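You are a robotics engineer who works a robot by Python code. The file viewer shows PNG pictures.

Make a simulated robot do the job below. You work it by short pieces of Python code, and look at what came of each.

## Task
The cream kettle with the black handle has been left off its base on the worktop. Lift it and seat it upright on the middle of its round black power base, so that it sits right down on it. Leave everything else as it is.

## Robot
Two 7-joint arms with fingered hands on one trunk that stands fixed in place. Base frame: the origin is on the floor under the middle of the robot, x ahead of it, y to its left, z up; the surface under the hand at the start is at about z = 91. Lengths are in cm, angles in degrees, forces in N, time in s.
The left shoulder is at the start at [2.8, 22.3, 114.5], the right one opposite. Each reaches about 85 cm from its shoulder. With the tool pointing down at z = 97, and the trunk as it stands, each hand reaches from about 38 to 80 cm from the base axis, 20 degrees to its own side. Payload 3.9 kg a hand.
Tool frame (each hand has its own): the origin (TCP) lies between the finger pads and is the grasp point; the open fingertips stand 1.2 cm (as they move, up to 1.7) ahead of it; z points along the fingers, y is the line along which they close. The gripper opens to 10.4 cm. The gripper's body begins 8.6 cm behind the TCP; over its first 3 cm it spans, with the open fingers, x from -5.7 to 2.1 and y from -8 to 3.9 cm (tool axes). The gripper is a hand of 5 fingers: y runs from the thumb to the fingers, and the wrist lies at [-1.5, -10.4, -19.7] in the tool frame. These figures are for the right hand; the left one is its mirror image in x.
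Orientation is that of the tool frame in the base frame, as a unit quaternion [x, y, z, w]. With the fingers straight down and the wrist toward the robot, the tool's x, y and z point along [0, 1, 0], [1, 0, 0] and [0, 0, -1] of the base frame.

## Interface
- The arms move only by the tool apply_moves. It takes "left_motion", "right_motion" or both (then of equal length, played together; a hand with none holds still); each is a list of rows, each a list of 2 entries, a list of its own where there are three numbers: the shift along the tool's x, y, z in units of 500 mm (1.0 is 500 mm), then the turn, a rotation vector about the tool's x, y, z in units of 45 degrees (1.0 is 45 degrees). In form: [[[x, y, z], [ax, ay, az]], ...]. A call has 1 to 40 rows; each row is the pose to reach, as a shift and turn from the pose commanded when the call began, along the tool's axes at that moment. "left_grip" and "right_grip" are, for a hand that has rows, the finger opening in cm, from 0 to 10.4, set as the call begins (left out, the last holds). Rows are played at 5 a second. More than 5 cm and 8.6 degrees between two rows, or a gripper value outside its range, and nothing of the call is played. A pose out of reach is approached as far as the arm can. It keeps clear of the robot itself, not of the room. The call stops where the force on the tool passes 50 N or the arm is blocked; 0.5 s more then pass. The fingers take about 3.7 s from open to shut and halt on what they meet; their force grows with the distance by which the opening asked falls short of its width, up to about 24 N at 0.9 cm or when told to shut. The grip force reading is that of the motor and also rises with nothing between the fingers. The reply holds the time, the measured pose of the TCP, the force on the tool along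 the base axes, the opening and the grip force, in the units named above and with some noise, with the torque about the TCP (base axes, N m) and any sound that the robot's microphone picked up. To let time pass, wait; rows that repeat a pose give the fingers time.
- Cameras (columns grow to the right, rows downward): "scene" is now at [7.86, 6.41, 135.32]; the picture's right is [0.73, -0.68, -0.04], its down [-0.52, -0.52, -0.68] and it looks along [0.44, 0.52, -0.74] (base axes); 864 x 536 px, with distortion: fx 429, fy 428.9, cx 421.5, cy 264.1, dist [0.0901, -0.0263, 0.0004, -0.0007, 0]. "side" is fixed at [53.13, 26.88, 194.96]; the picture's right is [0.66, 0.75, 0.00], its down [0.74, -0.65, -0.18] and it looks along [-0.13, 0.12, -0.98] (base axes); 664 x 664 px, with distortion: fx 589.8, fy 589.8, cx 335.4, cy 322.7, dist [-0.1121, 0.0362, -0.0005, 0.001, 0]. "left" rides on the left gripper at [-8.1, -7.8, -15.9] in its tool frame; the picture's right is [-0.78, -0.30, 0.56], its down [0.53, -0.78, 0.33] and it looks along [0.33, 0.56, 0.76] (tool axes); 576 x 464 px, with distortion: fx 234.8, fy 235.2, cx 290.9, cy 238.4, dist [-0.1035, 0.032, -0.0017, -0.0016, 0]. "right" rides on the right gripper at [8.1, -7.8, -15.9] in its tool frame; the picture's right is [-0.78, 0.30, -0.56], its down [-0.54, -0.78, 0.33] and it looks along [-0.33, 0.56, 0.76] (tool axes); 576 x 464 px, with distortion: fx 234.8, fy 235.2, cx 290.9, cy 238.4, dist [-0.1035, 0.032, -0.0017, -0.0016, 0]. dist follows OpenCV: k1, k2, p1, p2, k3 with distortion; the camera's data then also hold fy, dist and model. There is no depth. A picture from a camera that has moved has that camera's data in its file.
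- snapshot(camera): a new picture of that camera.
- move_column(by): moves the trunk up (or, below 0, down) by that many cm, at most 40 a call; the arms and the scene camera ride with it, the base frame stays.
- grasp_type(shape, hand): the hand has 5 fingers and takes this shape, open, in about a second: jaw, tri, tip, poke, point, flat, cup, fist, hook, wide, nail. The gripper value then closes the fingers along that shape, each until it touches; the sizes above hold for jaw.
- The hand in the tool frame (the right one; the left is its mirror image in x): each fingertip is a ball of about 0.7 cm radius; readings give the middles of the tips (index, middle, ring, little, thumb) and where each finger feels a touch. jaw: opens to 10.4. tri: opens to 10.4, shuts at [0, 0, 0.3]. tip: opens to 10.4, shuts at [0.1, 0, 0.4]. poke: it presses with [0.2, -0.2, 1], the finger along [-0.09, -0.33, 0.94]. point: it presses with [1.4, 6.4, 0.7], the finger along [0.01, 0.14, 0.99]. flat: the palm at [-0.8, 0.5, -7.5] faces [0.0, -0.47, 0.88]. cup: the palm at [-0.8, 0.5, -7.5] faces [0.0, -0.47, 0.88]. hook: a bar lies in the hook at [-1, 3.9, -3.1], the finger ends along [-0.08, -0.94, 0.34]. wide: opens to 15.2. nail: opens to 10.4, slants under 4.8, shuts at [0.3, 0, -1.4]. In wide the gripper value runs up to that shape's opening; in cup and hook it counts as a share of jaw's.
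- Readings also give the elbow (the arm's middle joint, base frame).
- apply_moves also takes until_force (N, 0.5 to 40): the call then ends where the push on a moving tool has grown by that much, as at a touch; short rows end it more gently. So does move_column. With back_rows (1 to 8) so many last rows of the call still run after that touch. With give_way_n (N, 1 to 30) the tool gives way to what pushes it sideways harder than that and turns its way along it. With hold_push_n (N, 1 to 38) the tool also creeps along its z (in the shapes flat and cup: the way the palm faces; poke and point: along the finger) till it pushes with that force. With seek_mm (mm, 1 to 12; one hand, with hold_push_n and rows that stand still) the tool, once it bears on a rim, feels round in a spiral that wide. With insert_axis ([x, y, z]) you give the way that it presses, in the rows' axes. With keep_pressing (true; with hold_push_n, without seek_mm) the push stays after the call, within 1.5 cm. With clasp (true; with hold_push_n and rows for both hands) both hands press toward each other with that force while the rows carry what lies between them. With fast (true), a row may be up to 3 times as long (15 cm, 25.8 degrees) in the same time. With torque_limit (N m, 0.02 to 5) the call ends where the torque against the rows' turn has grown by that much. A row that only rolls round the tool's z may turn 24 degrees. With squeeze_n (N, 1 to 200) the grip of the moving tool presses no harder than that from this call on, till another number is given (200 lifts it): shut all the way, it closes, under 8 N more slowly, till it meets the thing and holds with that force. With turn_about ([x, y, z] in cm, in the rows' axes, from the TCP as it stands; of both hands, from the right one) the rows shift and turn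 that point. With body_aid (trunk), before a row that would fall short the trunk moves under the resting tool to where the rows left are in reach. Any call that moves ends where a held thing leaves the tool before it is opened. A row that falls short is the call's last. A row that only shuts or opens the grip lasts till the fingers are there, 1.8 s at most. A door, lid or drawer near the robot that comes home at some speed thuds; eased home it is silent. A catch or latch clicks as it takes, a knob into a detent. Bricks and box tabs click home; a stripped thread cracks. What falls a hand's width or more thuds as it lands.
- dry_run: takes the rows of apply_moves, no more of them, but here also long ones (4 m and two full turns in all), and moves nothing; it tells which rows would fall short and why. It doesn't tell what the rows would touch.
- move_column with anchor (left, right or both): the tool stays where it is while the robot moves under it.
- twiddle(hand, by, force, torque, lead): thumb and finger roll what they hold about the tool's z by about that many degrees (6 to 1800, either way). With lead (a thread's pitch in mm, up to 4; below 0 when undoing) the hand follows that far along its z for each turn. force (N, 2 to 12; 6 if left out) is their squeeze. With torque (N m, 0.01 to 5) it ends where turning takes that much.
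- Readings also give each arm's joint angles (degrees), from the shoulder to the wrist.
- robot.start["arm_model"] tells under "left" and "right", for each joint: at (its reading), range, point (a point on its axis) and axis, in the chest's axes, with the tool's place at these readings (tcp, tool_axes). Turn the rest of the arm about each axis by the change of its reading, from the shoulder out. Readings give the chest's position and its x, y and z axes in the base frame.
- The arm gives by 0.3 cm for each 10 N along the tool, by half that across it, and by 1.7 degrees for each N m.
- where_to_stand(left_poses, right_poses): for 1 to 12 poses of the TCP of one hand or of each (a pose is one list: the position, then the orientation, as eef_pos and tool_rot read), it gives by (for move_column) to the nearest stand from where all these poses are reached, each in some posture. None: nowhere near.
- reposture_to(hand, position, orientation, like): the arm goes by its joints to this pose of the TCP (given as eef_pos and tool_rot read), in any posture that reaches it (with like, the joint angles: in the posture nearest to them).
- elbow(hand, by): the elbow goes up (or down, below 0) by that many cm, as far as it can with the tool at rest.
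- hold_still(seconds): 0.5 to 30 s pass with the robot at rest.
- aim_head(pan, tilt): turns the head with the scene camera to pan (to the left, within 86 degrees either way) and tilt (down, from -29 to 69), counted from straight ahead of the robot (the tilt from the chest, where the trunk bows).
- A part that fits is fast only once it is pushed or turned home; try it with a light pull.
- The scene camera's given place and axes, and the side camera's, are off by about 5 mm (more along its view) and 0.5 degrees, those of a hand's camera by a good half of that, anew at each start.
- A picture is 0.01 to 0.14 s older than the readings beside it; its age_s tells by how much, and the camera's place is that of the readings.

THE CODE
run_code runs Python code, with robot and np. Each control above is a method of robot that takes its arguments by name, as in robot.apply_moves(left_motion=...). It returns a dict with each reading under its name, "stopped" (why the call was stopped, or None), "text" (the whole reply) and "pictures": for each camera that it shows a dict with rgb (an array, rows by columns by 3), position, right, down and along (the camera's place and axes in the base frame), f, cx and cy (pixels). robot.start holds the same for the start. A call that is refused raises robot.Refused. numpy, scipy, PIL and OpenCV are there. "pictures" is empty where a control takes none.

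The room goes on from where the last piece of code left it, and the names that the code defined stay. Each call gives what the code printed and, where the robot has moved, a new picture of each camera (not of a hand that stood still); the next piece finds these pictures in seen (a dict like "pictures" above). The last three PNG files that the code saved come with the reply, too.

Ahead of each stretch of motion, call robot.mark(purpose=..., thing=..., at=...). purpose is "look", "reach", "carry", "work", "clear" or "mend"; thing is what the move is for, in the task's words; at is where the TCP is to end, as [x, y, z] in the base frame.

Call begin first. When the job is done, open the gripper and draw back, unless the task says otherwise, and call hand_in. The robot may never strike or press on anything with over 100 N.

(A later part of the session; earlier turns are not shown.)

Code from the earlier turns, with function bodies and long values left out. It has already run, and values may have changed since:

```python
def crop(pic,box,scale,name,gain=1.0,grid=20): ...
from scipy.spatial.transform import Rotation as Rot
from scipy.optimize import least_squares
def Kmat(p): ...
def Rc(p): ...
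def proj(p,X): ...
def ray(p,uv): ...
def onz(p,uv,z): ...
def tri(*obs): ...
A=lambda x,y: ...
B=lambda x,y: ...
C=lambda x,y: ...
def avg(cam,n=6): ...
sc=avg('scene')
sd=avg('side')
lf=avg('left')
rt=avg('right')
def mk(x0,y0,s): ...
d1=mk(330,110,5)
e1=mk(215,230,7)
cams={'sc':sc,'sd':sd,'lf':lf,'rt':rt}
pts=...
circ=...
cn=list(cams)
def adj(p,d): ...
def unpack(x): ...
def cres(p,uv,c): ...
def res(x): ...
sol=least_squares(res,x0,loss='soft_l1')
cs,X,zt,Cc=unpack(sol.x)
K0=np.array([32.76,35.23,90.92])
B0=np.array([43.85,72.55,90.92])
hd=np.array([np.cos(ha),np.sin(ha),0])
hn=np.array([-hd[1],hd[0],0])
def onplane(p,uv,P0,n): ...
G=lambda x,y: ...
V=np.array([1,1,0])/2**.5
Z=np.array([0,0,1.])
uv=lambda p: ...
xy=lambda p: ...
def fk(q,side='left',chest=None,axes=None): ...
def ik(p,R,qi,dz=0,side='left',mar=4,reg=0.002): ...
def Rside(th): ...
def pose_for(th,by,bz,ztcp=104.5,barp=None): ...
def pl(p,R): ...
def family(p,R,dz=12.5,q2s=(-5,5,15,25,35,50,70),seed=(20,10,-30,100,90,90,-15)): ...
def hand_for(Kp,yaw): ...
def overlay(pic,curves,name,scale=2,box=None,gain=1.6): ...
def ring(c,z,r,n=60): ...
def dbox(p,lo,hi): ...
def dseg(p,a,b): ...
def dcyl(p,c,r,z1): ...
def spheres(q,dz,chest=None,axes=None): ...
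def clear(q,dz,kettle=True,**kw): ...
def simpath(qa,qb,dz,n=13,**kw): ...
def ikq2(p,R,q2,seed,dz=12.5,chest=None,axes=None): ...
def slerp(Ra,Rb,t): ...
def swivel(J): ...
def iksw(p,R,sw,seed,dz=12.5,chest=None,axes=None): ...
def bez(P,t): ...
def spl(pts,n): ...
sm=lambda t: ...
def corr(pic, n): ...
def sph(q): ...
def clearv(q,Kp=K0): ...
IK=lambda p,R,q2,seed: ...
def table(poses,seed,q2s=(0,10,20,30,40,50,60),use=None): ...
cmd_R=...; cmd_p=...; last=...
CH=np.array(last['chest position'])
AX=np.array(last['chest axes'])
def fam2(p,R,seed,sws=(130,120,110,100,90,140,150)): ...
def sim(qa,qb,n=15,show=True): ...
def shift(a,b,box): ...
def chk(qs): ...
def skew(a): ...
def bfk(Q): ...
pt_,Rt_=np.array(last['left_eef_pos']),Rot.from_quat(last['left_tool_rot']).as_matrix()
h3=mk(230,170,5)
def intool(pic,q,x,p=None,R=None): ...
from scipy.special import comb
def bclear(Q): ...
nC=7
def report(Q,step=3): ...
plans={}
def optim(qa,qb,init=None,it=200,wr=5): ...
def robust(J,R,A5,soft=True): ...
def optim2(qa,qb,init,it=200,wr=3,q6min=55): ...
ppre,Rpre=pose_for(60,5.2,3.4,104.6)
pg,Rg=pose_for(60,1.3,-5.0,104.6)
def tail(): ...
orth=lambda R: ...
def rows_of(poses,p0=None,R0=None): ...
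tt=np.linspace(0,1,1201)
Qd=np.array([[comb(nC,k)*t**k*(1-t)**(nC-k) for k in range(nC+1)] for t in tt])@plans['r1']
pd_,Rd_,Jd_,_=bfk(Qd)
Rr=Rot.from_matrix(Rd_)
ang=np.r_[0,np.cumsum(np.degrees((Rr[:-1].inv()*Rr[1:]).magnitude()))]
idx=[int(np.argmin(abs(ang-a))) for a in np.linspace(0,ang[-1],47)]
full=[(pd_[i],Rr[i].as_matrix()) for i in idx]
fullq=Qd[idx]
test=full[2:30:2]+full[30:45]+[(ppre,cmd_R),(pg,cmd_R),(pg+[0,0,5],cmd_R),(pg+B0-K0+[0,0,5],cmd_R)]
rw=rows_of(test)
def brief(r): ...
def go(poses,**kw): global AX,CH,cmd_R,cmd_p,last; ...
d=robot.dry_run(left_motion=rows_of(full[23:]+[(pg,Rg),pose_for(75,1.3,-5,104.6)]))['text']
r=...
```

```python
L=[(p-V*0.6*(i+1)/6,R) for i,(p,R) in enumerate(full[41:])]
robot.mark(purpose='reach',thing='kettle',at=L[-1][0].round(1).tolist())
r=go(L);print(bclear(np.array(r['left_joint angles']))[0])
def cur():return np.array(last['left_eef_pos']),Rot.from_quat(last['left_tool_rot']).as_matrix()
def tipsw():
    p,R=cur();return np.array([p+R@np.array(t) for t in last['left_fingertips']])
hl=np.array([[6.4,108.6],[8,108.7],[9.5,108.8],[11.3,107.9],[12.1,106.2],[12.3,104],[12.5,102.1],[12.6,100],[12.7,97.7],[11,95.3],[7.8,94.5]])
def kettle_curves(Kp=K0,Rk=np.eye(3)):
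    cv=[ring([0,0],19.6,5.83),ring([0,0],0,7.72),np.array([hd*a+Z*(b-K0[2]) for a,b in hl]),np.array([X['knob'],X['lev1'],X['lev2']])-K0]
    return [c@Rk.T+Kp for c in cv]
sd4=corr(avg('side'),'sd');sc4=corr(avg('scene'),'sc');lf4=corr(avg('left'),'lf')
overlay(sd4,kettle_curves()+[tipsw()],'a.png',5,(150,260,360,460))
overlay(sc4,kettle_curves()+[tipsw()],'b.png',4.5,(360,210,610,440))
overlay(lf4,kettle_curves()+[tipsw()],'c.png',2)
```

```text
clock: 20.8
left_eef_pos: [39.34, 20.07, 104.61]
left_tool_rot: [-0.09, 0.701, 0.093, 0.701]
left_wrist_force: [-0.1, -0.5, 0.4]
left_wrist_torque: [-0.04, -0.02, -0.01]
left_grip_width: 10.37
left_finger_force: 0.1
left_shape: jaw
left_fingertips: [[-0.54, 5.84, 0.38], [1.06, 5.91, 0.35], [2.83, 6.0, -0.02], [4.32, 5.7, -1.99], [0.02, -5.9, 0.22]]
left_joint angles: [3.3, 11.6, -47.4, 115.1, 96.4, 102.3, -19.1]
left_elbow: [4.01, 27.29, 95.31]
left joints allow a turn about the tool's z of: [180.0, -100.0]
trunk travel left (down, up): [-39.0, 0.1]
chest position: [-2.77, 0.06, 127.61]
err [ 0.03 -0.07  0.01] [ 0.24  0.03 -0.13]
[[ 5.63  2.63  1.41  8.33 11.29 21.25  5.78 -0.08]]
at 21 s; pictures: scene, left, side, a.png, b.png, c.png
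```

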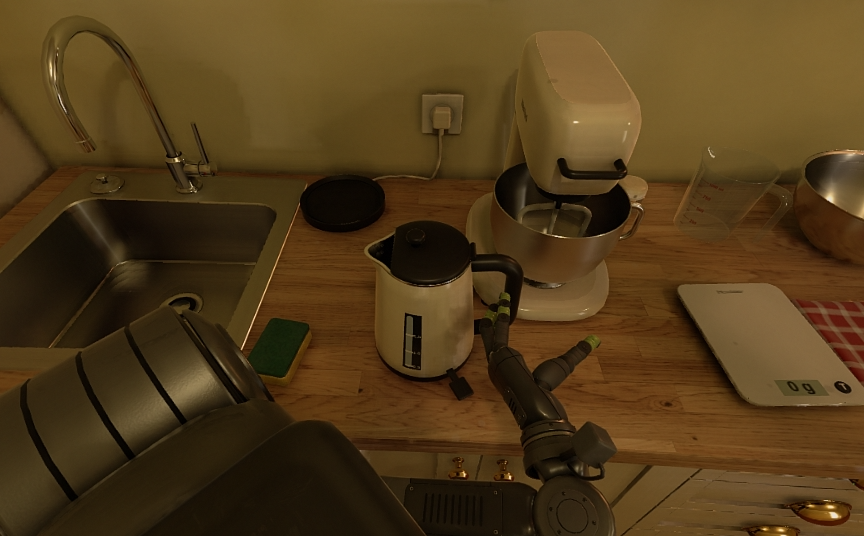

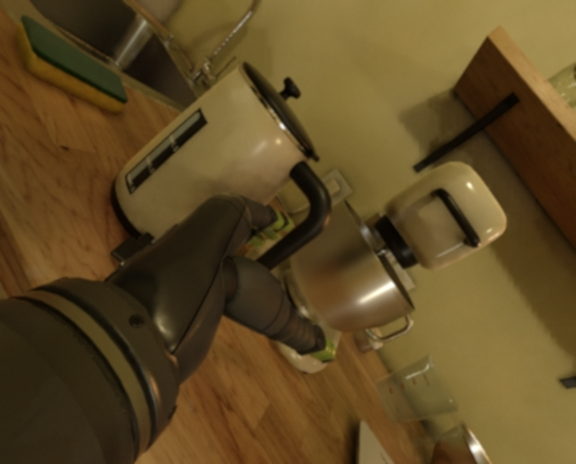

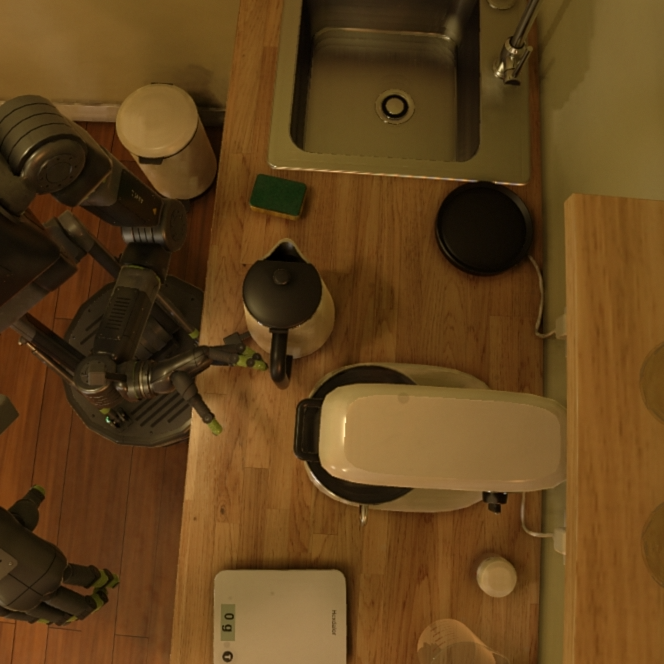

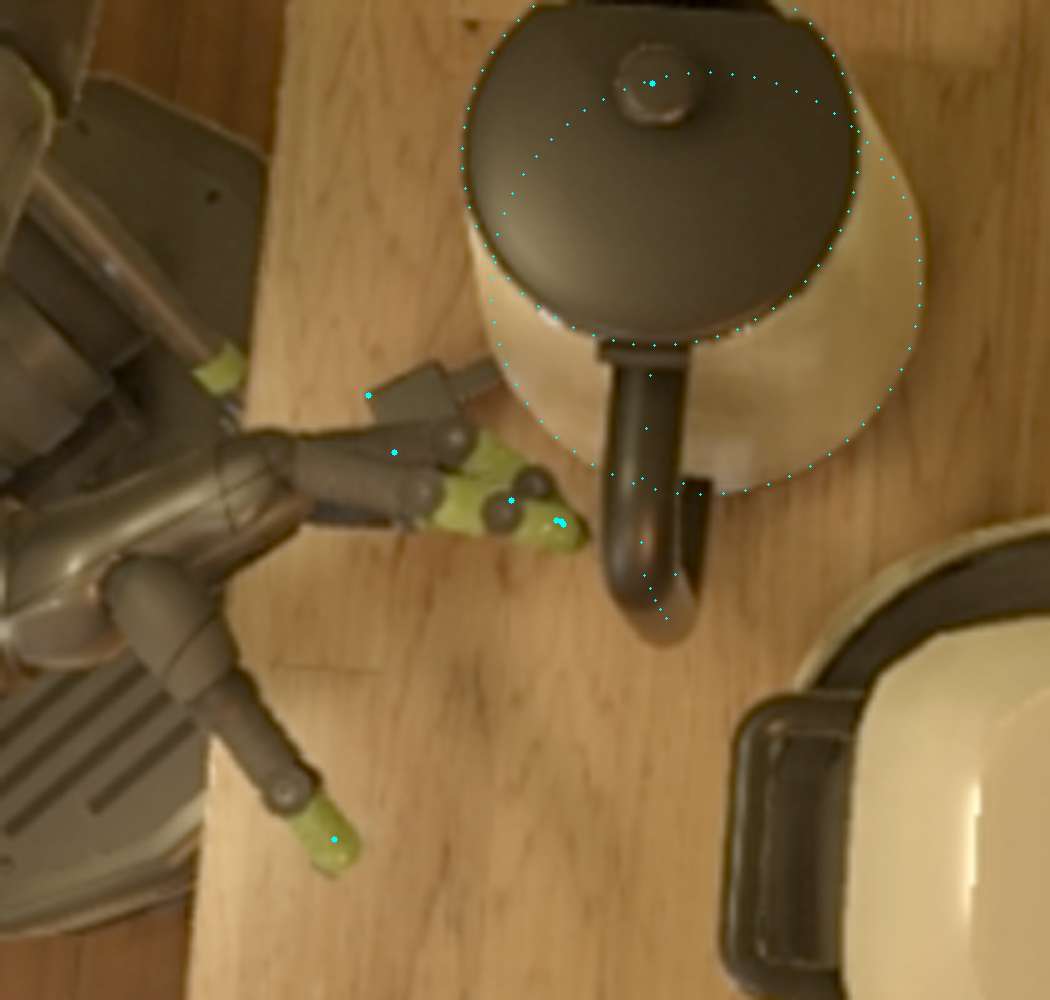

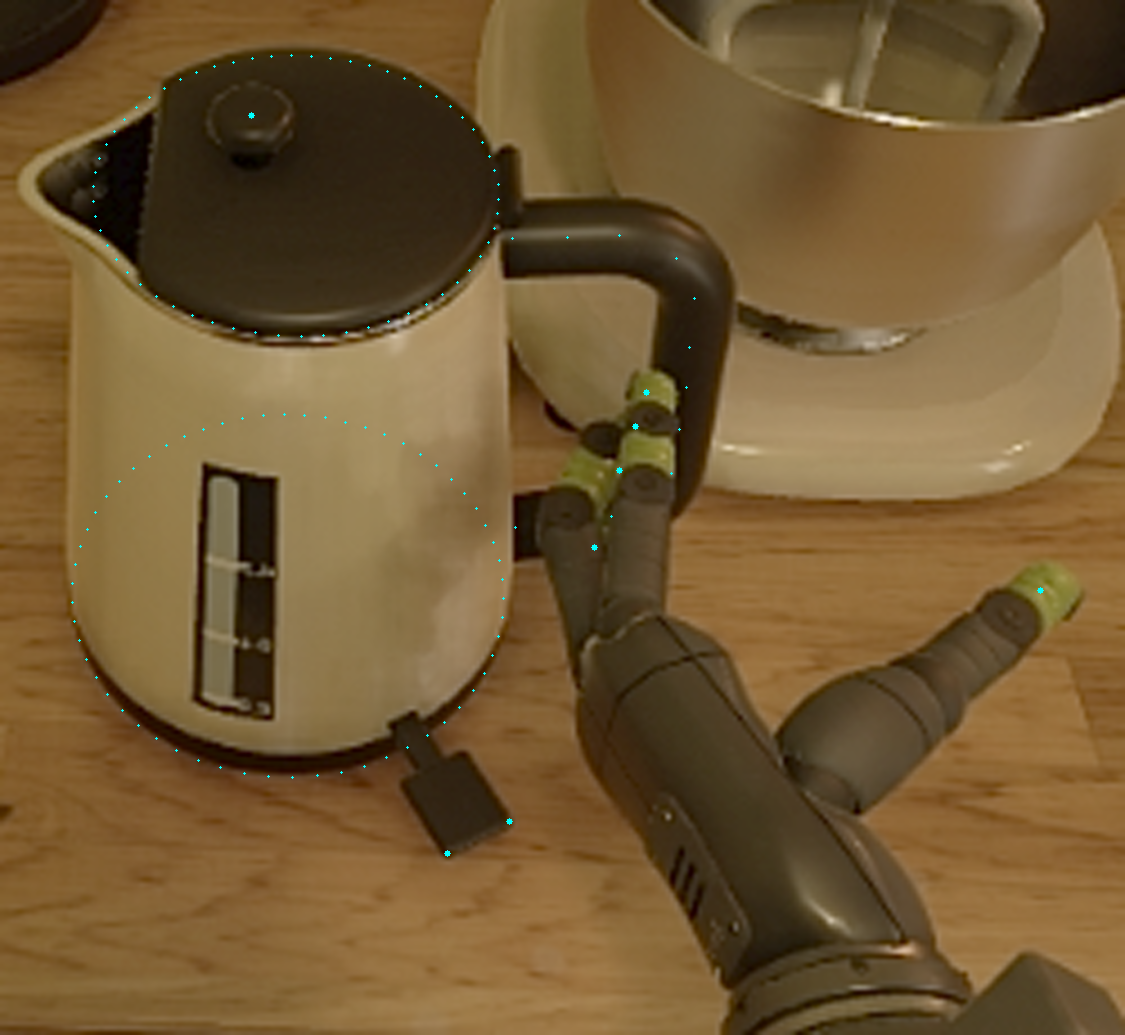

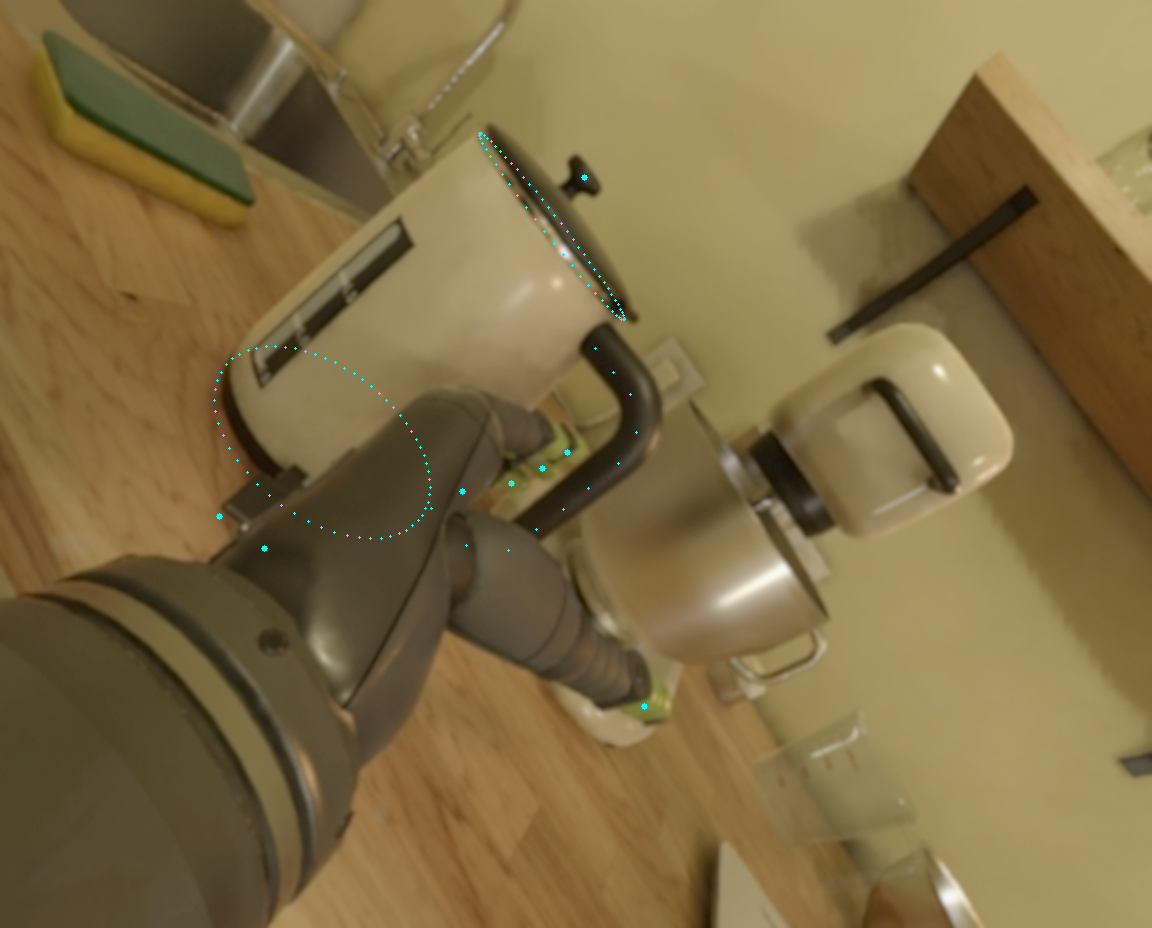

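```python
crop(lf4,(40,50,360,300),3.5,'a.png',2.0,20)
crop(sc4,(340,210,540,410),5.5,'b.png',2.0,10)
crop(sc4,(290,160,400,240),10,'c.png',2.4,10)
```

```text
at 21 s; pictures: a.png, b.png, c.png
```

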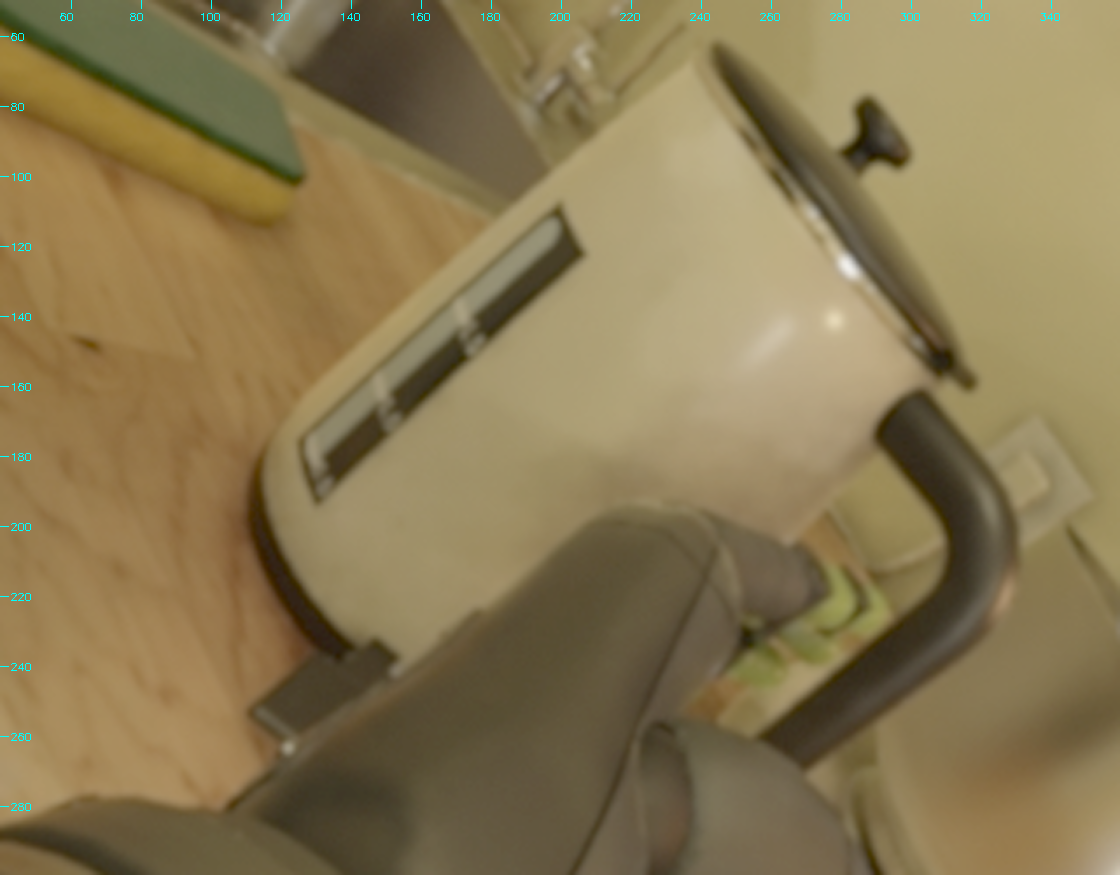

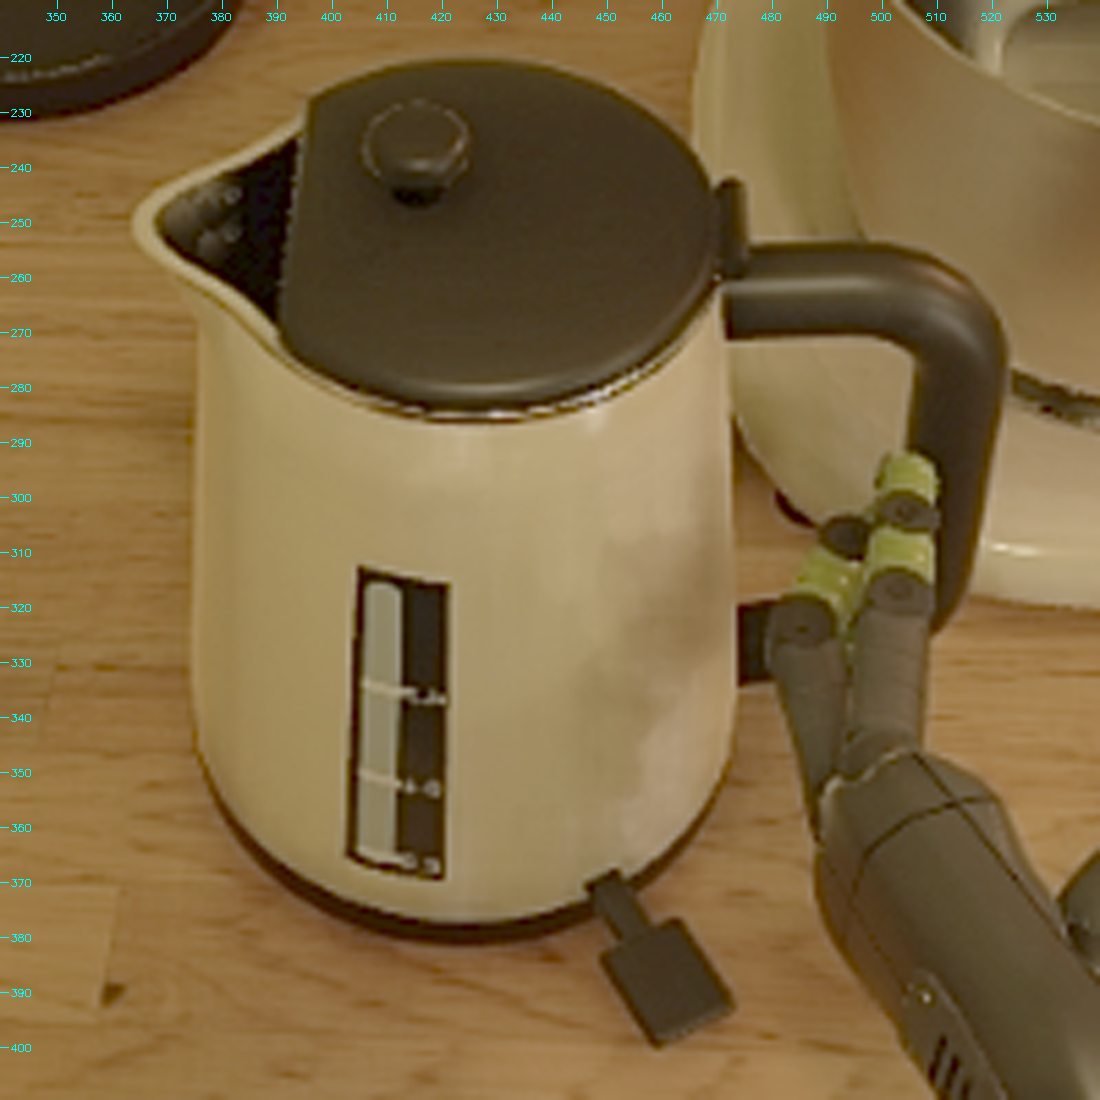

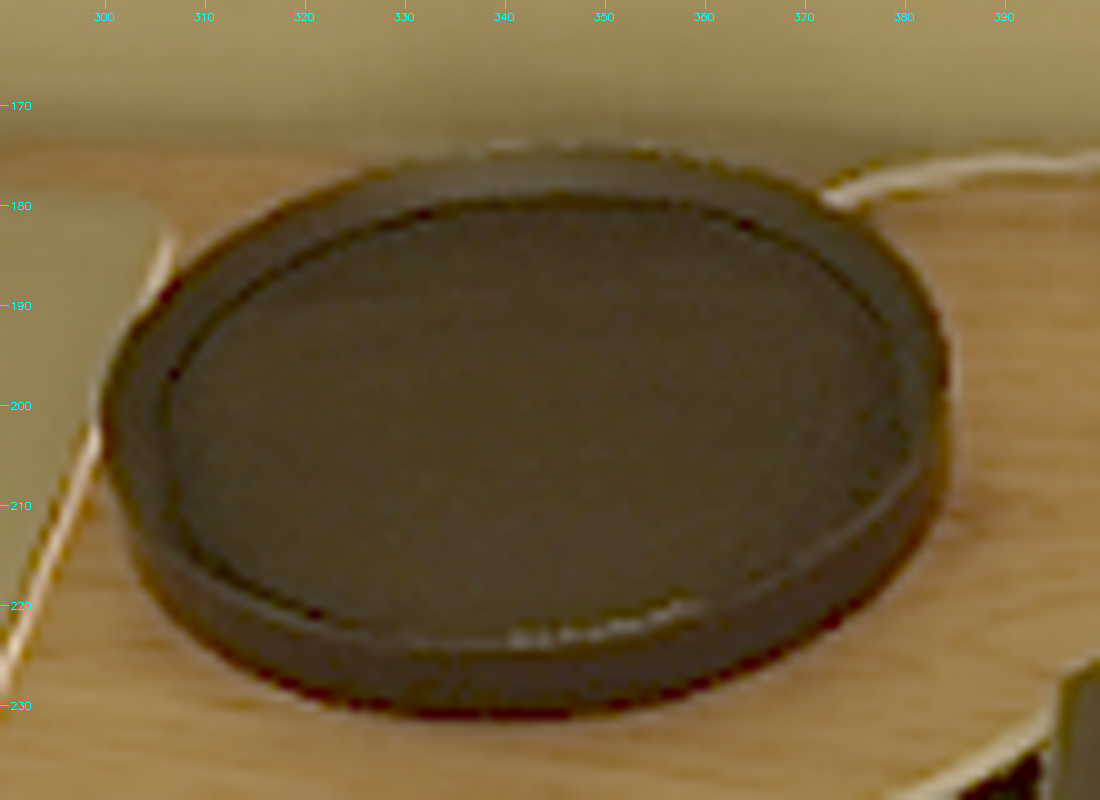

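```python
g4=mk(40,50,3.5);s4=mk(340,210,5.5);bb4=mk(290,160,10);o4a=mk(150,260,5);o4b=mk(360,210,4.5)
raw4={k:robot.snapshot(camera=k)['pictures'][k] for k in('scene','left')}
views={'sc':('sc',sc),'sd':('sd',sd),'lf':('lf',lf),'rt':('rt',rt),'sc4':('sc',raw4['scene']),'lf4':('lf',raw4['left'])}
pts['knotA'][1].update(sc4=s4(112,994),lf4=g4(87,343))
pts['lev1'][1].update(sc4=s4(735,1008));pts['lev2'][1].update(sc4=s4(659,1047),lf4=g4(257,705))
pts['knob'][1].update(sc4=s4(415,135),lf4=g4(892,126))
pts['lidc1'][1].update(sc4=s4(280,335));pts['lidc2'][1].update(sc4=s4(309,100))
pts['g1']=(0,{'sc':d1(321,606),'sc4':s4(358,566),'lf4':g4(560,204)})
pts['g2']=(0,{'sc':d1(425,620),'sc4':s4(450,584),'lf4':g4(585,253)})
pts['g3']=(0,{'sc':d1(443,990),'sc4':s4(445,879),'lf4':g4(317,505)})
pts['g4']=(0,{'sc':d1(336,971),'sc4':s4(346,857),'lf4':g4(299,440)})
circ['baserim']['sc4']=[bb4(*q) for q in [(102,410),(150,305),(260,218),(400,163),(560,146),(720,161),(880,235),(945,350),(915,470),(800,570),(660,620),(500,646),(330,630),(190,568)]]
circ['basebot']['sc4']=[bb4(*q) for q in [(150,600),(240,672),(360,710),(500,721),(650,705),(800,650),(900,570)]]
circ['basein']['sc4']=[bb4(*q) for q in [(165,410),(200,335),(300,257),(420,214),(570,200),(740,222),(840,275),(895,370),(200,555),(310,612)]]
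circ['lid']['sc4']=[s4(*q) for q in [(340,385),(470,411),(600,390),(680,330),(714,240)]]
circ['kbot']['sc4']=[s4(*q) for q in [(225,830),(290,897),(370,933),(460,944),(560,925),(680,845)]]
circ['kbot']['lf4']=[g4(*q) for q in [(250,510),(260,560),(285,612),(315,647)]]
tw=tipsw();tw3=np.array([pt_+Rt_@np.array(t) for t in last['left_fingertips']])
anch=[('sd',tw[0],o4a(563,526)),('sd',tw[4],o4a(336,851)),('sc4',tw[0],s4(907,478)),('sc4',tw[4],o4b(1054,589)),('sd',tw3[0],h3(1007,257)),('sd',tw3[4],h3(713,637))]
names=list(pts)
def corr2(pic,n,d):
    M=Rc(pic).T@Rc(cams[n]);return adj(pic,np.r_[M@d[:3],M@d[3:]])
def res(x):
    _,X,zt,Cc=unpack(x);r=[]
    cs={k:corr2(p,n,x[6*cn.index(n):][:6]) for k,(n,p) in views.items()}
    for i,n in enumerate(cn):
        s=1 if n in('sc','sd') else .55
        r+=list(x[6*i:6*i+3]/(.45*s))+list(x[6*i+3:6*i+6]/(.4*s))
    for n,(t,ob) in pts.items():
        for c,q in ob.items(): r+=list((proj(cs[c],X[n])[0]-q)/(0.7 if not n.startswith('lid') else 1.5))
        if t:r.append((X[n][2]-zt)/.02)
    for n,ob in circ.items():
        for c,L in ob.items():
            for q in L:r.append(cres(cs[c],q,np.array(Cc[n]))/1.)
    for c,P_,q in anch:r+=list((proj(cs[c],P_)[0]-q)/.8)
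    return np.array(r)
x0=np.r_[sol.x[:24],np.concatenate([tri(*[(views[c][1],q) for c,q in pts[n][1].items()])[0] for n in names]),sol.x[-13:]]
sol2=least_squares(res,x0,loss='soft_l1',max_nfev=25)
_,X,zt,Cc=unpack(sol2.x);dcam={n:sol2.x[6*i:6*i+6].copy() for i,n in enumerate(cn)}
print(sol2.x[:24].reshape(4,6));print(zt);print({k:np.round(v,2) for k,v in Cc.items()});print(np.std(sol2.fun),sol2.fun[-12:])
K0=np.r_[Cc['lid'][:2],zt];B0=np.r_[Cc['baserim'][:2],zt];print('K',uv(K0),'B',uv(B0))
SC,SD,SC4,LF4=corr(sc,'sc'),corr(sd,'sd'),corr(raw4['scene'],'sc'),corr(raw4['left'],'lf')
for q in [(455,730),(440,950),(437,1020)]: print(uv(onz(SD,e1(*q),109.2)-K0))
print(uv(onz(SD,e1(473,1075),98)-K0))
rz=lambda P_:(round(float((P_-K0)@hd),1),round(float(P_[2]),1))
print('lf inner',[rz(onplane(LF4,g4(*q),K0,hn)) for q in [(877,437),(935,505),(947,545),(938,590),(860,660),(765,737)]])
print('lf outer',[rz(onplane(LF4,g4(*q),K0,hn)) for q in [(930,395),(1000,480),(1018,560),(990,630),(900,700),(815,762)]])
print('sc inner',[rz(onplane(SC,d1(*q),K0,hn)) for q in [(738,345),(900,333),(952,378),(945,520),(932,655),(890,680),(766,703)]])
print('sc body',[rz(onplane(SC,d1(*q),K0,hn)) for q in [(738,345),(745,450),(752,520),(760,620),(766,703),(765,820)]])
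```

```text
[[-0.44  0.12  0.28 -0.54 -0.12  0.03]
 [-0.13  0.36  0.05  0.47  0.02  0.19]
 [-0.33  0.3   0.54 -0.04  0.12  0.15]
 [-0.02 -0.1  -0.01 -0.07  0.01 -0.25]]
90.97180906008099
{'baserim': array([43.58, 72.82, 93.07,  8.93]), 'basebot': array([43.58, 72.82, 90.97,  8.85]), 'basein': array([43.58, 72.82, 92.35,  7.86]), 'lid': array([ 32.5 ,  35.43, 110.66,   5.88]), 'kbot': array([32.5 , 35.43, 90.97,  7.67])}
0.4983624589375941 [-1.29  1.13  0.08 -0.69  0.85  0.5  -1.45  0.27  0.59  0.01 -0.3  -1.83]
K [-2.07 48.03 90.97] B [-20.68  82.31  90.97]
[ 6.39  0.07 18.23]
[11.06  0.13 18.23]
[12.52  0.18 18.23]
[12.74  0.02  7.03]
lf inner [(6.2, 107.7), (9.0, 108.0), (10.3, 107.6), (11.2, 106.6), (11.6, 103.2), (11.9, 98.8)]
lf outer [(6.2, 109.7), (9.6, 110.0), (11.9, 109.1), (13.1, 107.3), (13.4, 103.6), (13.5, 99.9)]
sc inner [(6.3, 107.2), (9.7, 107.4), (11.0, 106.2), (11.4, 102.2), (11.7, 97.8), (10.7, 96.9), (7.7, 96.1)]
sc body [(6.3, 107.2), (6.7, 104.3), (7.0, 102.2), (7.4, 99.0), (7.7, 96.1), (8.0, 91.6)]
at 21 s; pictures: none, as the robot has not moved
```

```python
bar=K0+12.45*hd;bar[2]=103
fing=[([-1.0,2.3,-8],[-.85,4.65,-3.7],[-.6,5.85,.35]),([1.1,2.5,-8],[1.1,6.25,-4.2],[1.1,5.9,.4]),([2.9,2.2,-8],[2.9,5.6,-4.2],[2.8,6,0]),([4.7,1.6,-8.2],[4.6,3.8,-4.6],[4.3,5.7,-2])]
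FC=[];FRr=[]
for a,b,c in fing:
    for t in np.linspace(0,1,7):FC.append(np.array(a)*(1-t)+np.array(b)*t);FRr.append(1.65 if t==0 else 1.05)
    for t in np.linspace(0,1,7)[1:]:FC.append(np.array(b)*(1-t)+np.array(c)*t);FRr.append(1.05-.3*t)
for x in (-.8,1.5,4):
    for y,z in ((0.3,-9.5),(-1.5,-10.8)):FC.append(np.array([x,y,z]));FRr.append(1.7)
FC=np.array(FC);FRr=np.array(FRr)
def fclear(p,R,Kp=None,h=None):
    Kp=K0 if Kp is None else Kp;h=hd if h is None else h
    c=p+FC@R.T;H=[Kp+h*a+Z*(b-90.92) for a,b in hl]
    db=np.linalg.norm((c-Kp)[:,:2],axis=1)-np.interp(c[:,2]-Kp[2]+91,[91,96,99,102.2,104.3,107.2],[7.9,7.7,7.4,7.0,6.7,6.3])-FRr
    dh=np.min([dseg(c,a,b) for a,b in zip(H[:-1],H[1:])],0)-1.1-FRr
    return db.min(),dh.min()
Rg=Rside(60);thread=[]
for v_ in np.arange(42.5,53.1,1):
    us=np.arange(11,17,.05);cl=np.array([fclear(xy([u_,v_,104.6]),Rg) for u_ in us]);i=cl.min(1).argmax();print(v_,us[i].round(2),cl[i],(Rg.T@(bar-xy([us[i],v_,104.6]))))
pg,_=pose_for(60,1.0,-5.3,104.6);print(uv(pg),fclear(pg,Rg))
```

```text
42.5 12.65 [1.55 1.52] [1.6  4.79 3.75]
43.5 12.6 [0.9  0.94] [1.6  4.25 2.91]
44.5 12.7 [0.45 0.49] [1.6  3.83 1.99]
45.5 12.95 [0.24 0.29] [1.6  3.55 1.  ]
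46.5 13.2 [0.17 0.19] [1.6  3.27 0.01]
47.5 13.4 [0.17 0.15] [ 1.6   2.94 -0.95]
48.5 13.5 [0.2  0.21] [ 1.6   2.53 -1.87]
49.5 13.55 [0.31 0.31] [ 1.6   2.07 -2.76]
50.5 13.45 [0.38 0.4 ] [ 1.6   1.48 -3.58]
51.5 13.35 [0.54 0.52] [ 1.6   0.9  -4.39]
52.5 13.05 [0.5  0.53] [ 1.6   0.14 -5.11]
[ 13.89  52.23 104.6 ] (np.float64(1.2559759384808833), np.float64(-0.0068231529312947625))
at 21 s; pictures: none, as the robot has not moved
```

```python
best={}
for th in (64,68,72):
    R=Rside(th);o=[]
    for v_ in np.arange(43.5,53.6,1):
        us=np.arange(10,17,.05);cl=np.array([fclear(xy([u_,v_,104.7]),R) for u_ in us]);i=cl.min(1).argmax();o.append([v_,us[i],cl[i].min(),*(R.T@(bar-xy([us[i],v_,104.7])))[1:]])
    best[th]=np.array(o);print(th);print(best[th].T)
    print(robot.dry_run(left_motion=rows_of([(xy([a[1],a[0],104.7]),R) for a in o]))['text'].split('\n')[0],IK(xy([o[2][1],o[2][0],104.7]),R,11,last['left_joint angles']))
```

```text
64
[[43.5  44.5  45.5  46.5  47.5  48.5  49.5  50.5  51.5  52.5  53.5 ]
 [12.65 12.7  12.9  13.15 13.3  13.45 13.5  13.4  13.25 12.95 12.55]
 [ 1.26  0.77  0.47  0.33  0.22  0.21  0.23  0.29  0.37  0.42  0.36]
 [ 4.08  3.69  3.43  3.21  2.91  2.61  2.21  1.68  1.11  0.4  -0.4 ]
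 [ 3.18  2.26  1.27  0.26 -0.7  -1.67 -2.59 -3.44 -4.28 -5.04 -5.77]]
every row is in reach [  4.13  11.   -41.16 113.04  98.16 100.33 -18.77]
68
[[43.5  44.5  45.5  46.5  47.5  48.5  49.5  50.5  51.5  52.5  53.5 ]
 [12.7  12.7  12.8  13.05 13.25 13.35 13.4  13.3  13.15 12.95 12.4 ]
 [ 1.58  1.07  0.7   0.5   0.35  0.25  0.24  0.21  0.24  0.34  0.22]
 [ 3.89  3.52  3.24  3.09  2.9   2.62  2.29  1.83  1.31  0.75 -0.13]
 [ 3.44  2.51  1.54  0.52 -0.48 -1.44 -2.39 -3.28 -4.15 -5.   -5.72]]
every row is in reach [  7.63  11.   -43.52 110.47  98.45 106.53 -18.68]
72
[[43.5  44.5  45.5  46.5  47.5  48.5  49.5  50.5  51.5  52.5  53.5 ]
 [12.85 12.7  12.75 12.95 13.1  13.2  13.25 13.2  13.05 12.85 12.35]
 [ 1.81  1.38  0.98  0.73  0.5   0.34  0.26  0.19  0.16  0.19  0.06]
 [ 3.79  3.34  3.07  2.95  2.79  2.57  2.31  1.96  1.5   1.01  0.22]
 [ 3.65  2.75  1.78  0.77 -0.23 -1.21 -2.18 -3.11 -4.02 -4.91 -5.7 ]]
every row is in reach [ 11.31  11.   -45.91 107.69  99.15 112.68 -18.51]
at 21 s; pictures: scene, side
```

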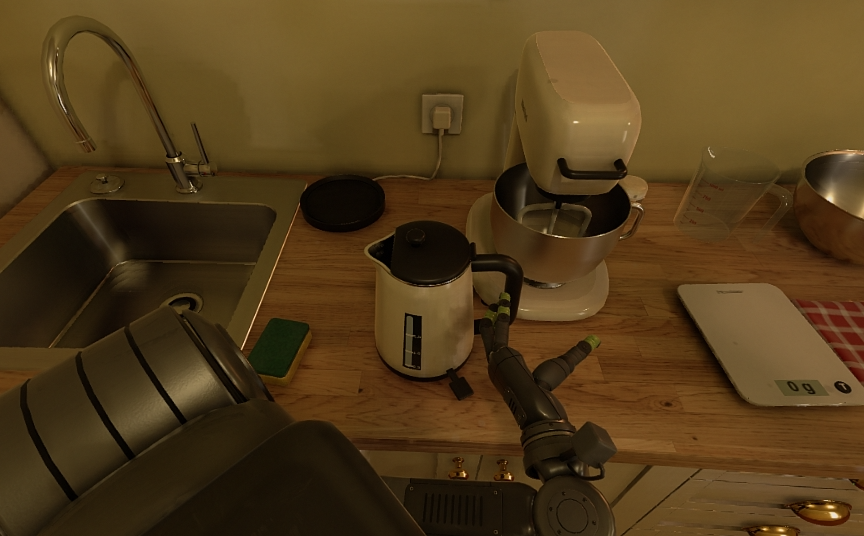

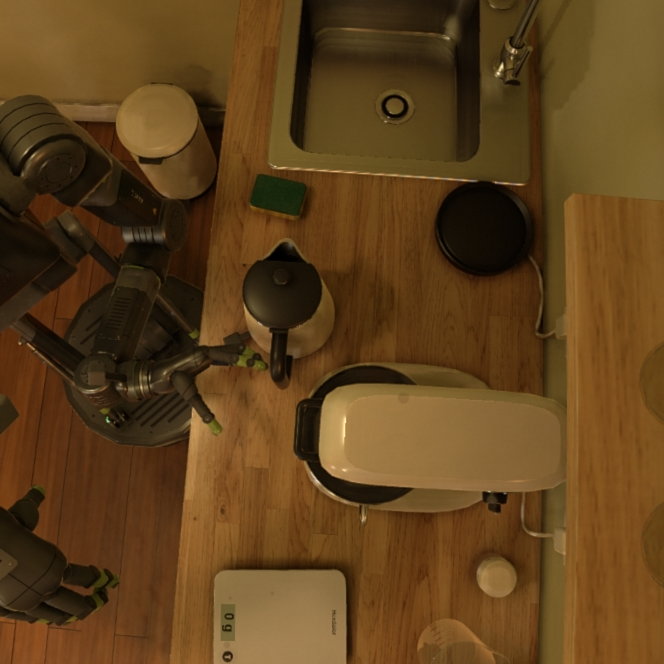

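```python
Rg=Rside(64)
tv=[(42.7,13.15,61.5),(43.5,12.85,63),(44.5,12.8,64),(45.5,12.9,64),(46.5,13.1,64),(47.5,13.28,64),(48.5,13.42,64),(49.5,13.47,64),(50.5,13.42,64),(51.5,13.3,64),(52.6,13.1,64)]
L=[(xy([b,a,104.7]),Rside(c)) for a,b,c in tv]
robot.mark(purpose='reach',thing='kettle',at=L[-1][0].round(1).tolist())
r=go(L,until_force=6)
sd5=corr(avg('side'),'sd');sc5=corr(avg('scene'),'sc')
overlay(sd5,kettle_curves()+[tipsw()],'a.png',5,(180,240,390,440))
overlay(sc5,kettle_curves()+[tipsw()],'b.png',4.5,(360,210,610,440))
```

```text
clock: 25.7
left_eef_pos: [46.57, 27.92, 104.75]
left_tool_rot: [-0.114, 0.698, 0.117, 0.697]
left_wrist_force: [-0.8, 0.2, -0.4]
left_wrist_torque: [-0.01, 0.01, 0.02]
left_grip_width: 10.37
left_finger_force: 0.2
left_shape: jaw
left_fingertips: [[-0.54, 5.84, 0.38], [1.06, 5.91, 0.35], [2.83, 6.0, -0.02], [4.32, 5.7, -1.99], [0.02, -5.9, 0.22]]
left_joint angles: [8.4, 13.5, -32.9, 108.4, 105.8, 92.8, -17.6]
left_elbow: [7.5, 28.8, 95.86]
left joints allow a turn about the tool's z of: [190.0, -90.0]
trunk travel left (down, up): [-39.0, 0.1]
chest position: [-2.84, -0.05, 127.48]
err [ 0.11 -0.01  0.05] [ 0.23  0.12 -0.2 ]
at 26 s; pictures: scene, left, side, a.png, b.png
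```

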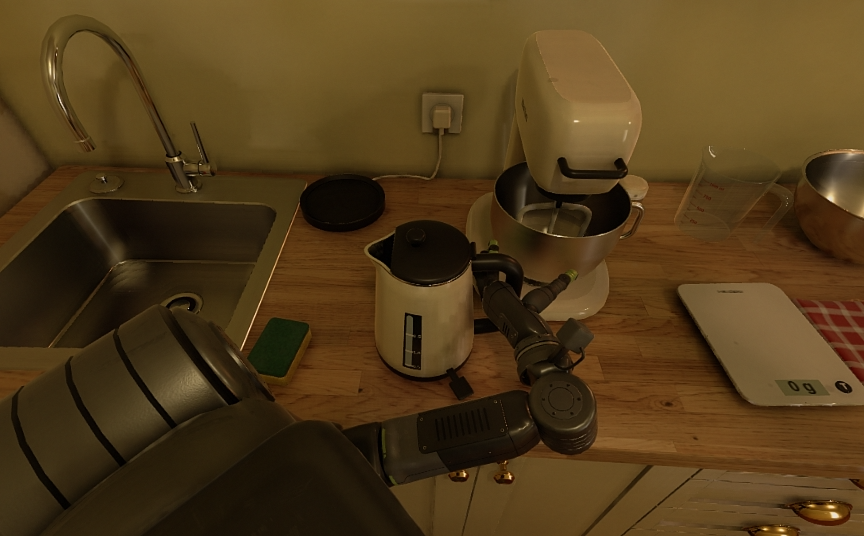

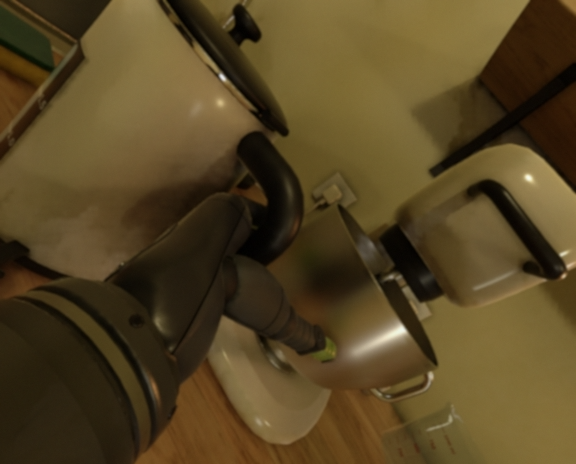

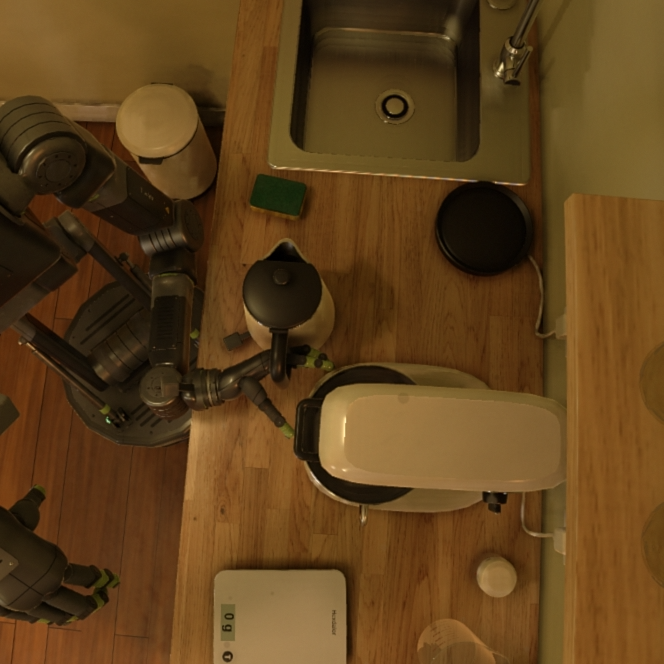

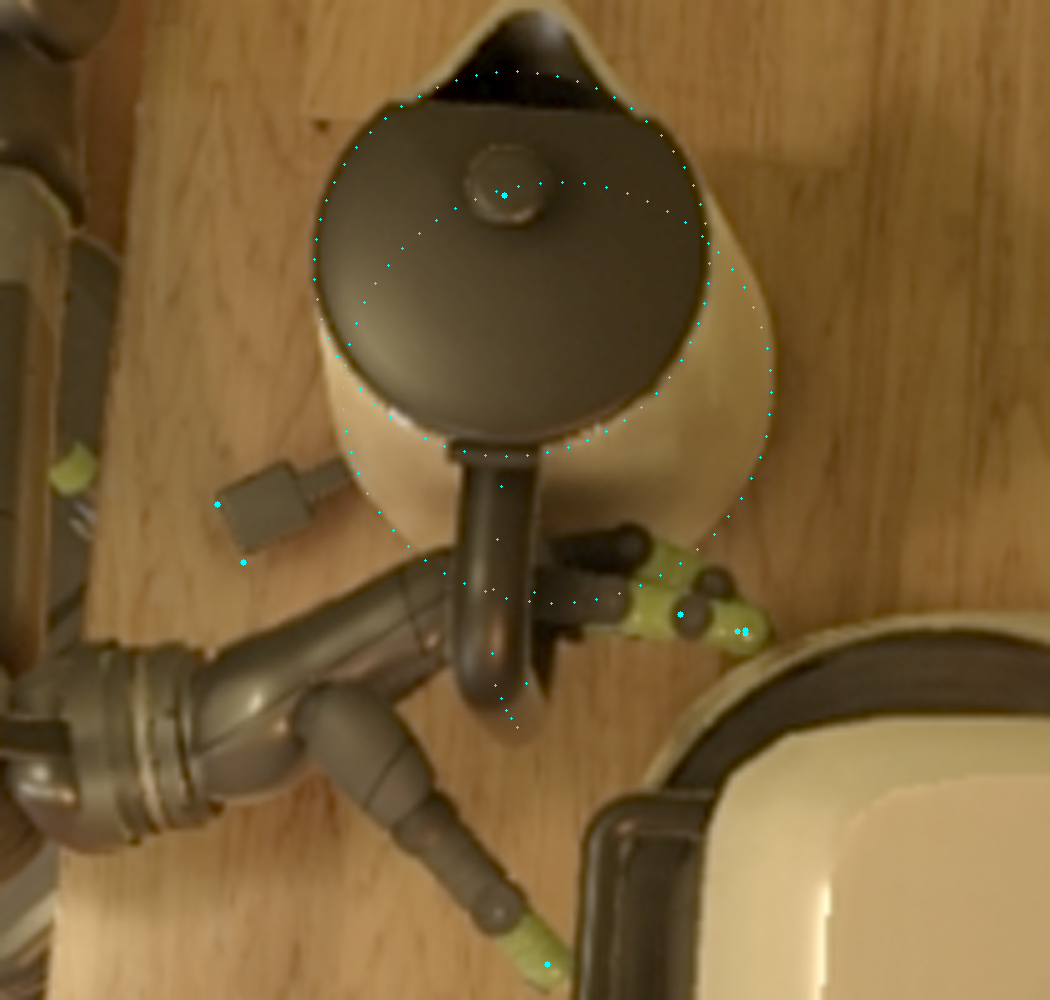

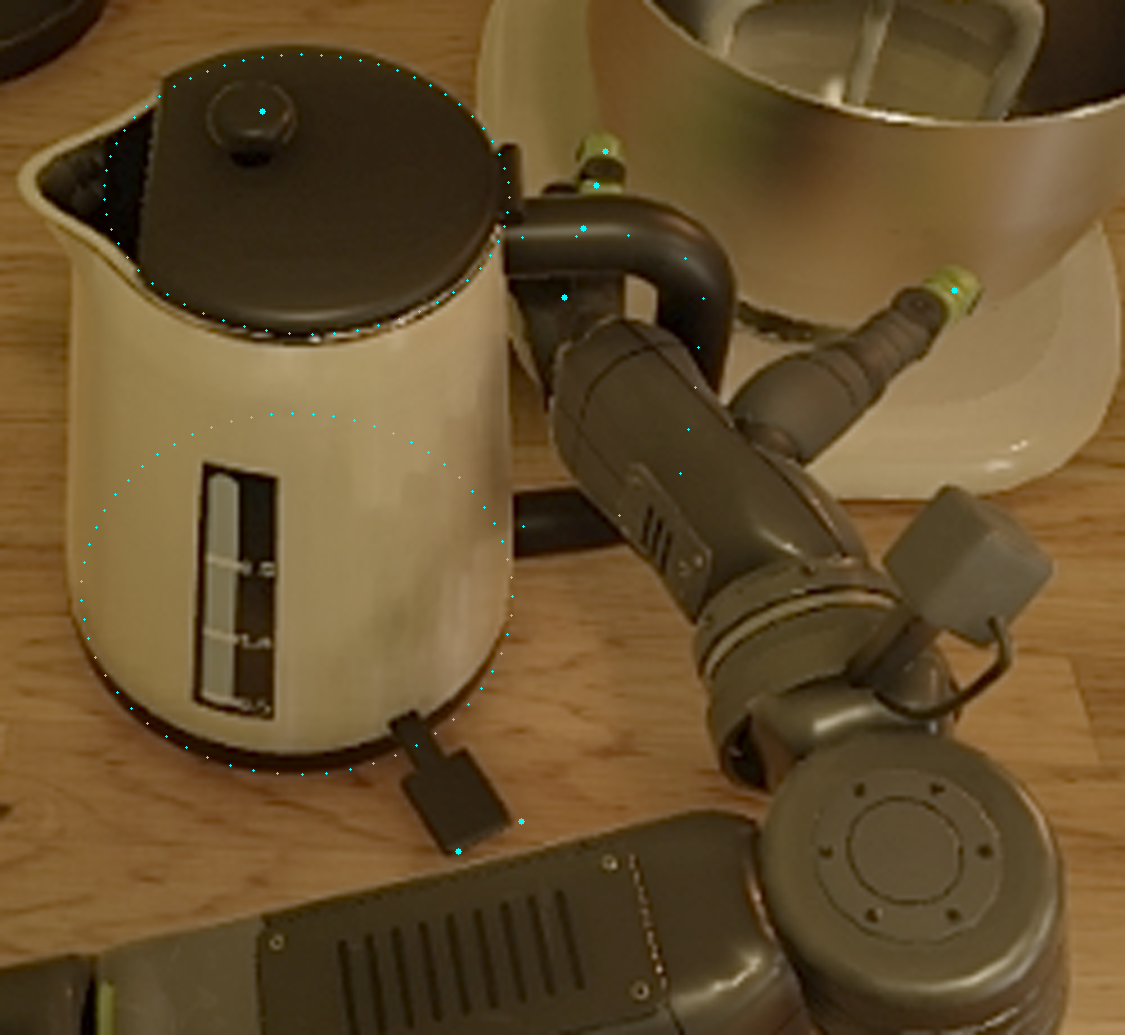

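```python
def kettle_curves(Kp=None,Rk=np.eye(3)):
    Kp=K0 if Kp is None else Kp
    cv=[ring([0,0],19.69,5.88),ring([0,0],0,7.67),np.array([hd*a+Z*(b-90.87) for a,b in hl]),np.array([X[k] for k in('knob','lev1','lev2','g1','g2','g3','g4')])-K0]
    return [c@Rk.T+Kp for c in cv]
r=robot.grasp_type(shape='hook',hand='left');last=r;brief(r)
sd5=corr(avg('side'),'sd');sc5=corr(avg('scene'),'sc')
overlay(sd5,kettle_curves()+[tipsw()],'a.png',5,(180,240,390,440))
overlay(sc5,kettle_curves()+[tipsw()],'b.png',4.5,(360,210,610,440))
```

```text
clock: 27.3
left_eef_pos: [46.46, 27.93, 104.92]
left_tool_rot: [-0.113, 0.702, 0.12, 0.693]
left_wrist_force: [0.9, -0.4, 5.5]
left_wrist_torque: [0.1, 0.57, 0.02]
left_grip_width: 4.0
left_finger_force: 0.0
left_shape: hook
left_fingertips: [[-0.78, 3.52, -1.62], [1.07, 4.04, -0.77], [2.76, 3.41, -1.31], [4.68, 2.6, -2.82], [-5.91, 4.09, -4.01]]
left_touch: [[-1.03, 2.88, -6.78], -, -, [4.86, 2.55, -6.6], [-3.94, 1.96, -5.93]]
left_joint angles: [8.6, 13.5, -32.8, 108.8, 106.0, 92.9, -19.0]
left_elbow: [7.47, 28.82, 96.05]
trunk travel left (down, up): [-39.0, 0.1]
chest position: [-2.89, -0.08, 127.49]
at 27 s; pictures: scene, left, side, a.png, b.png
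```

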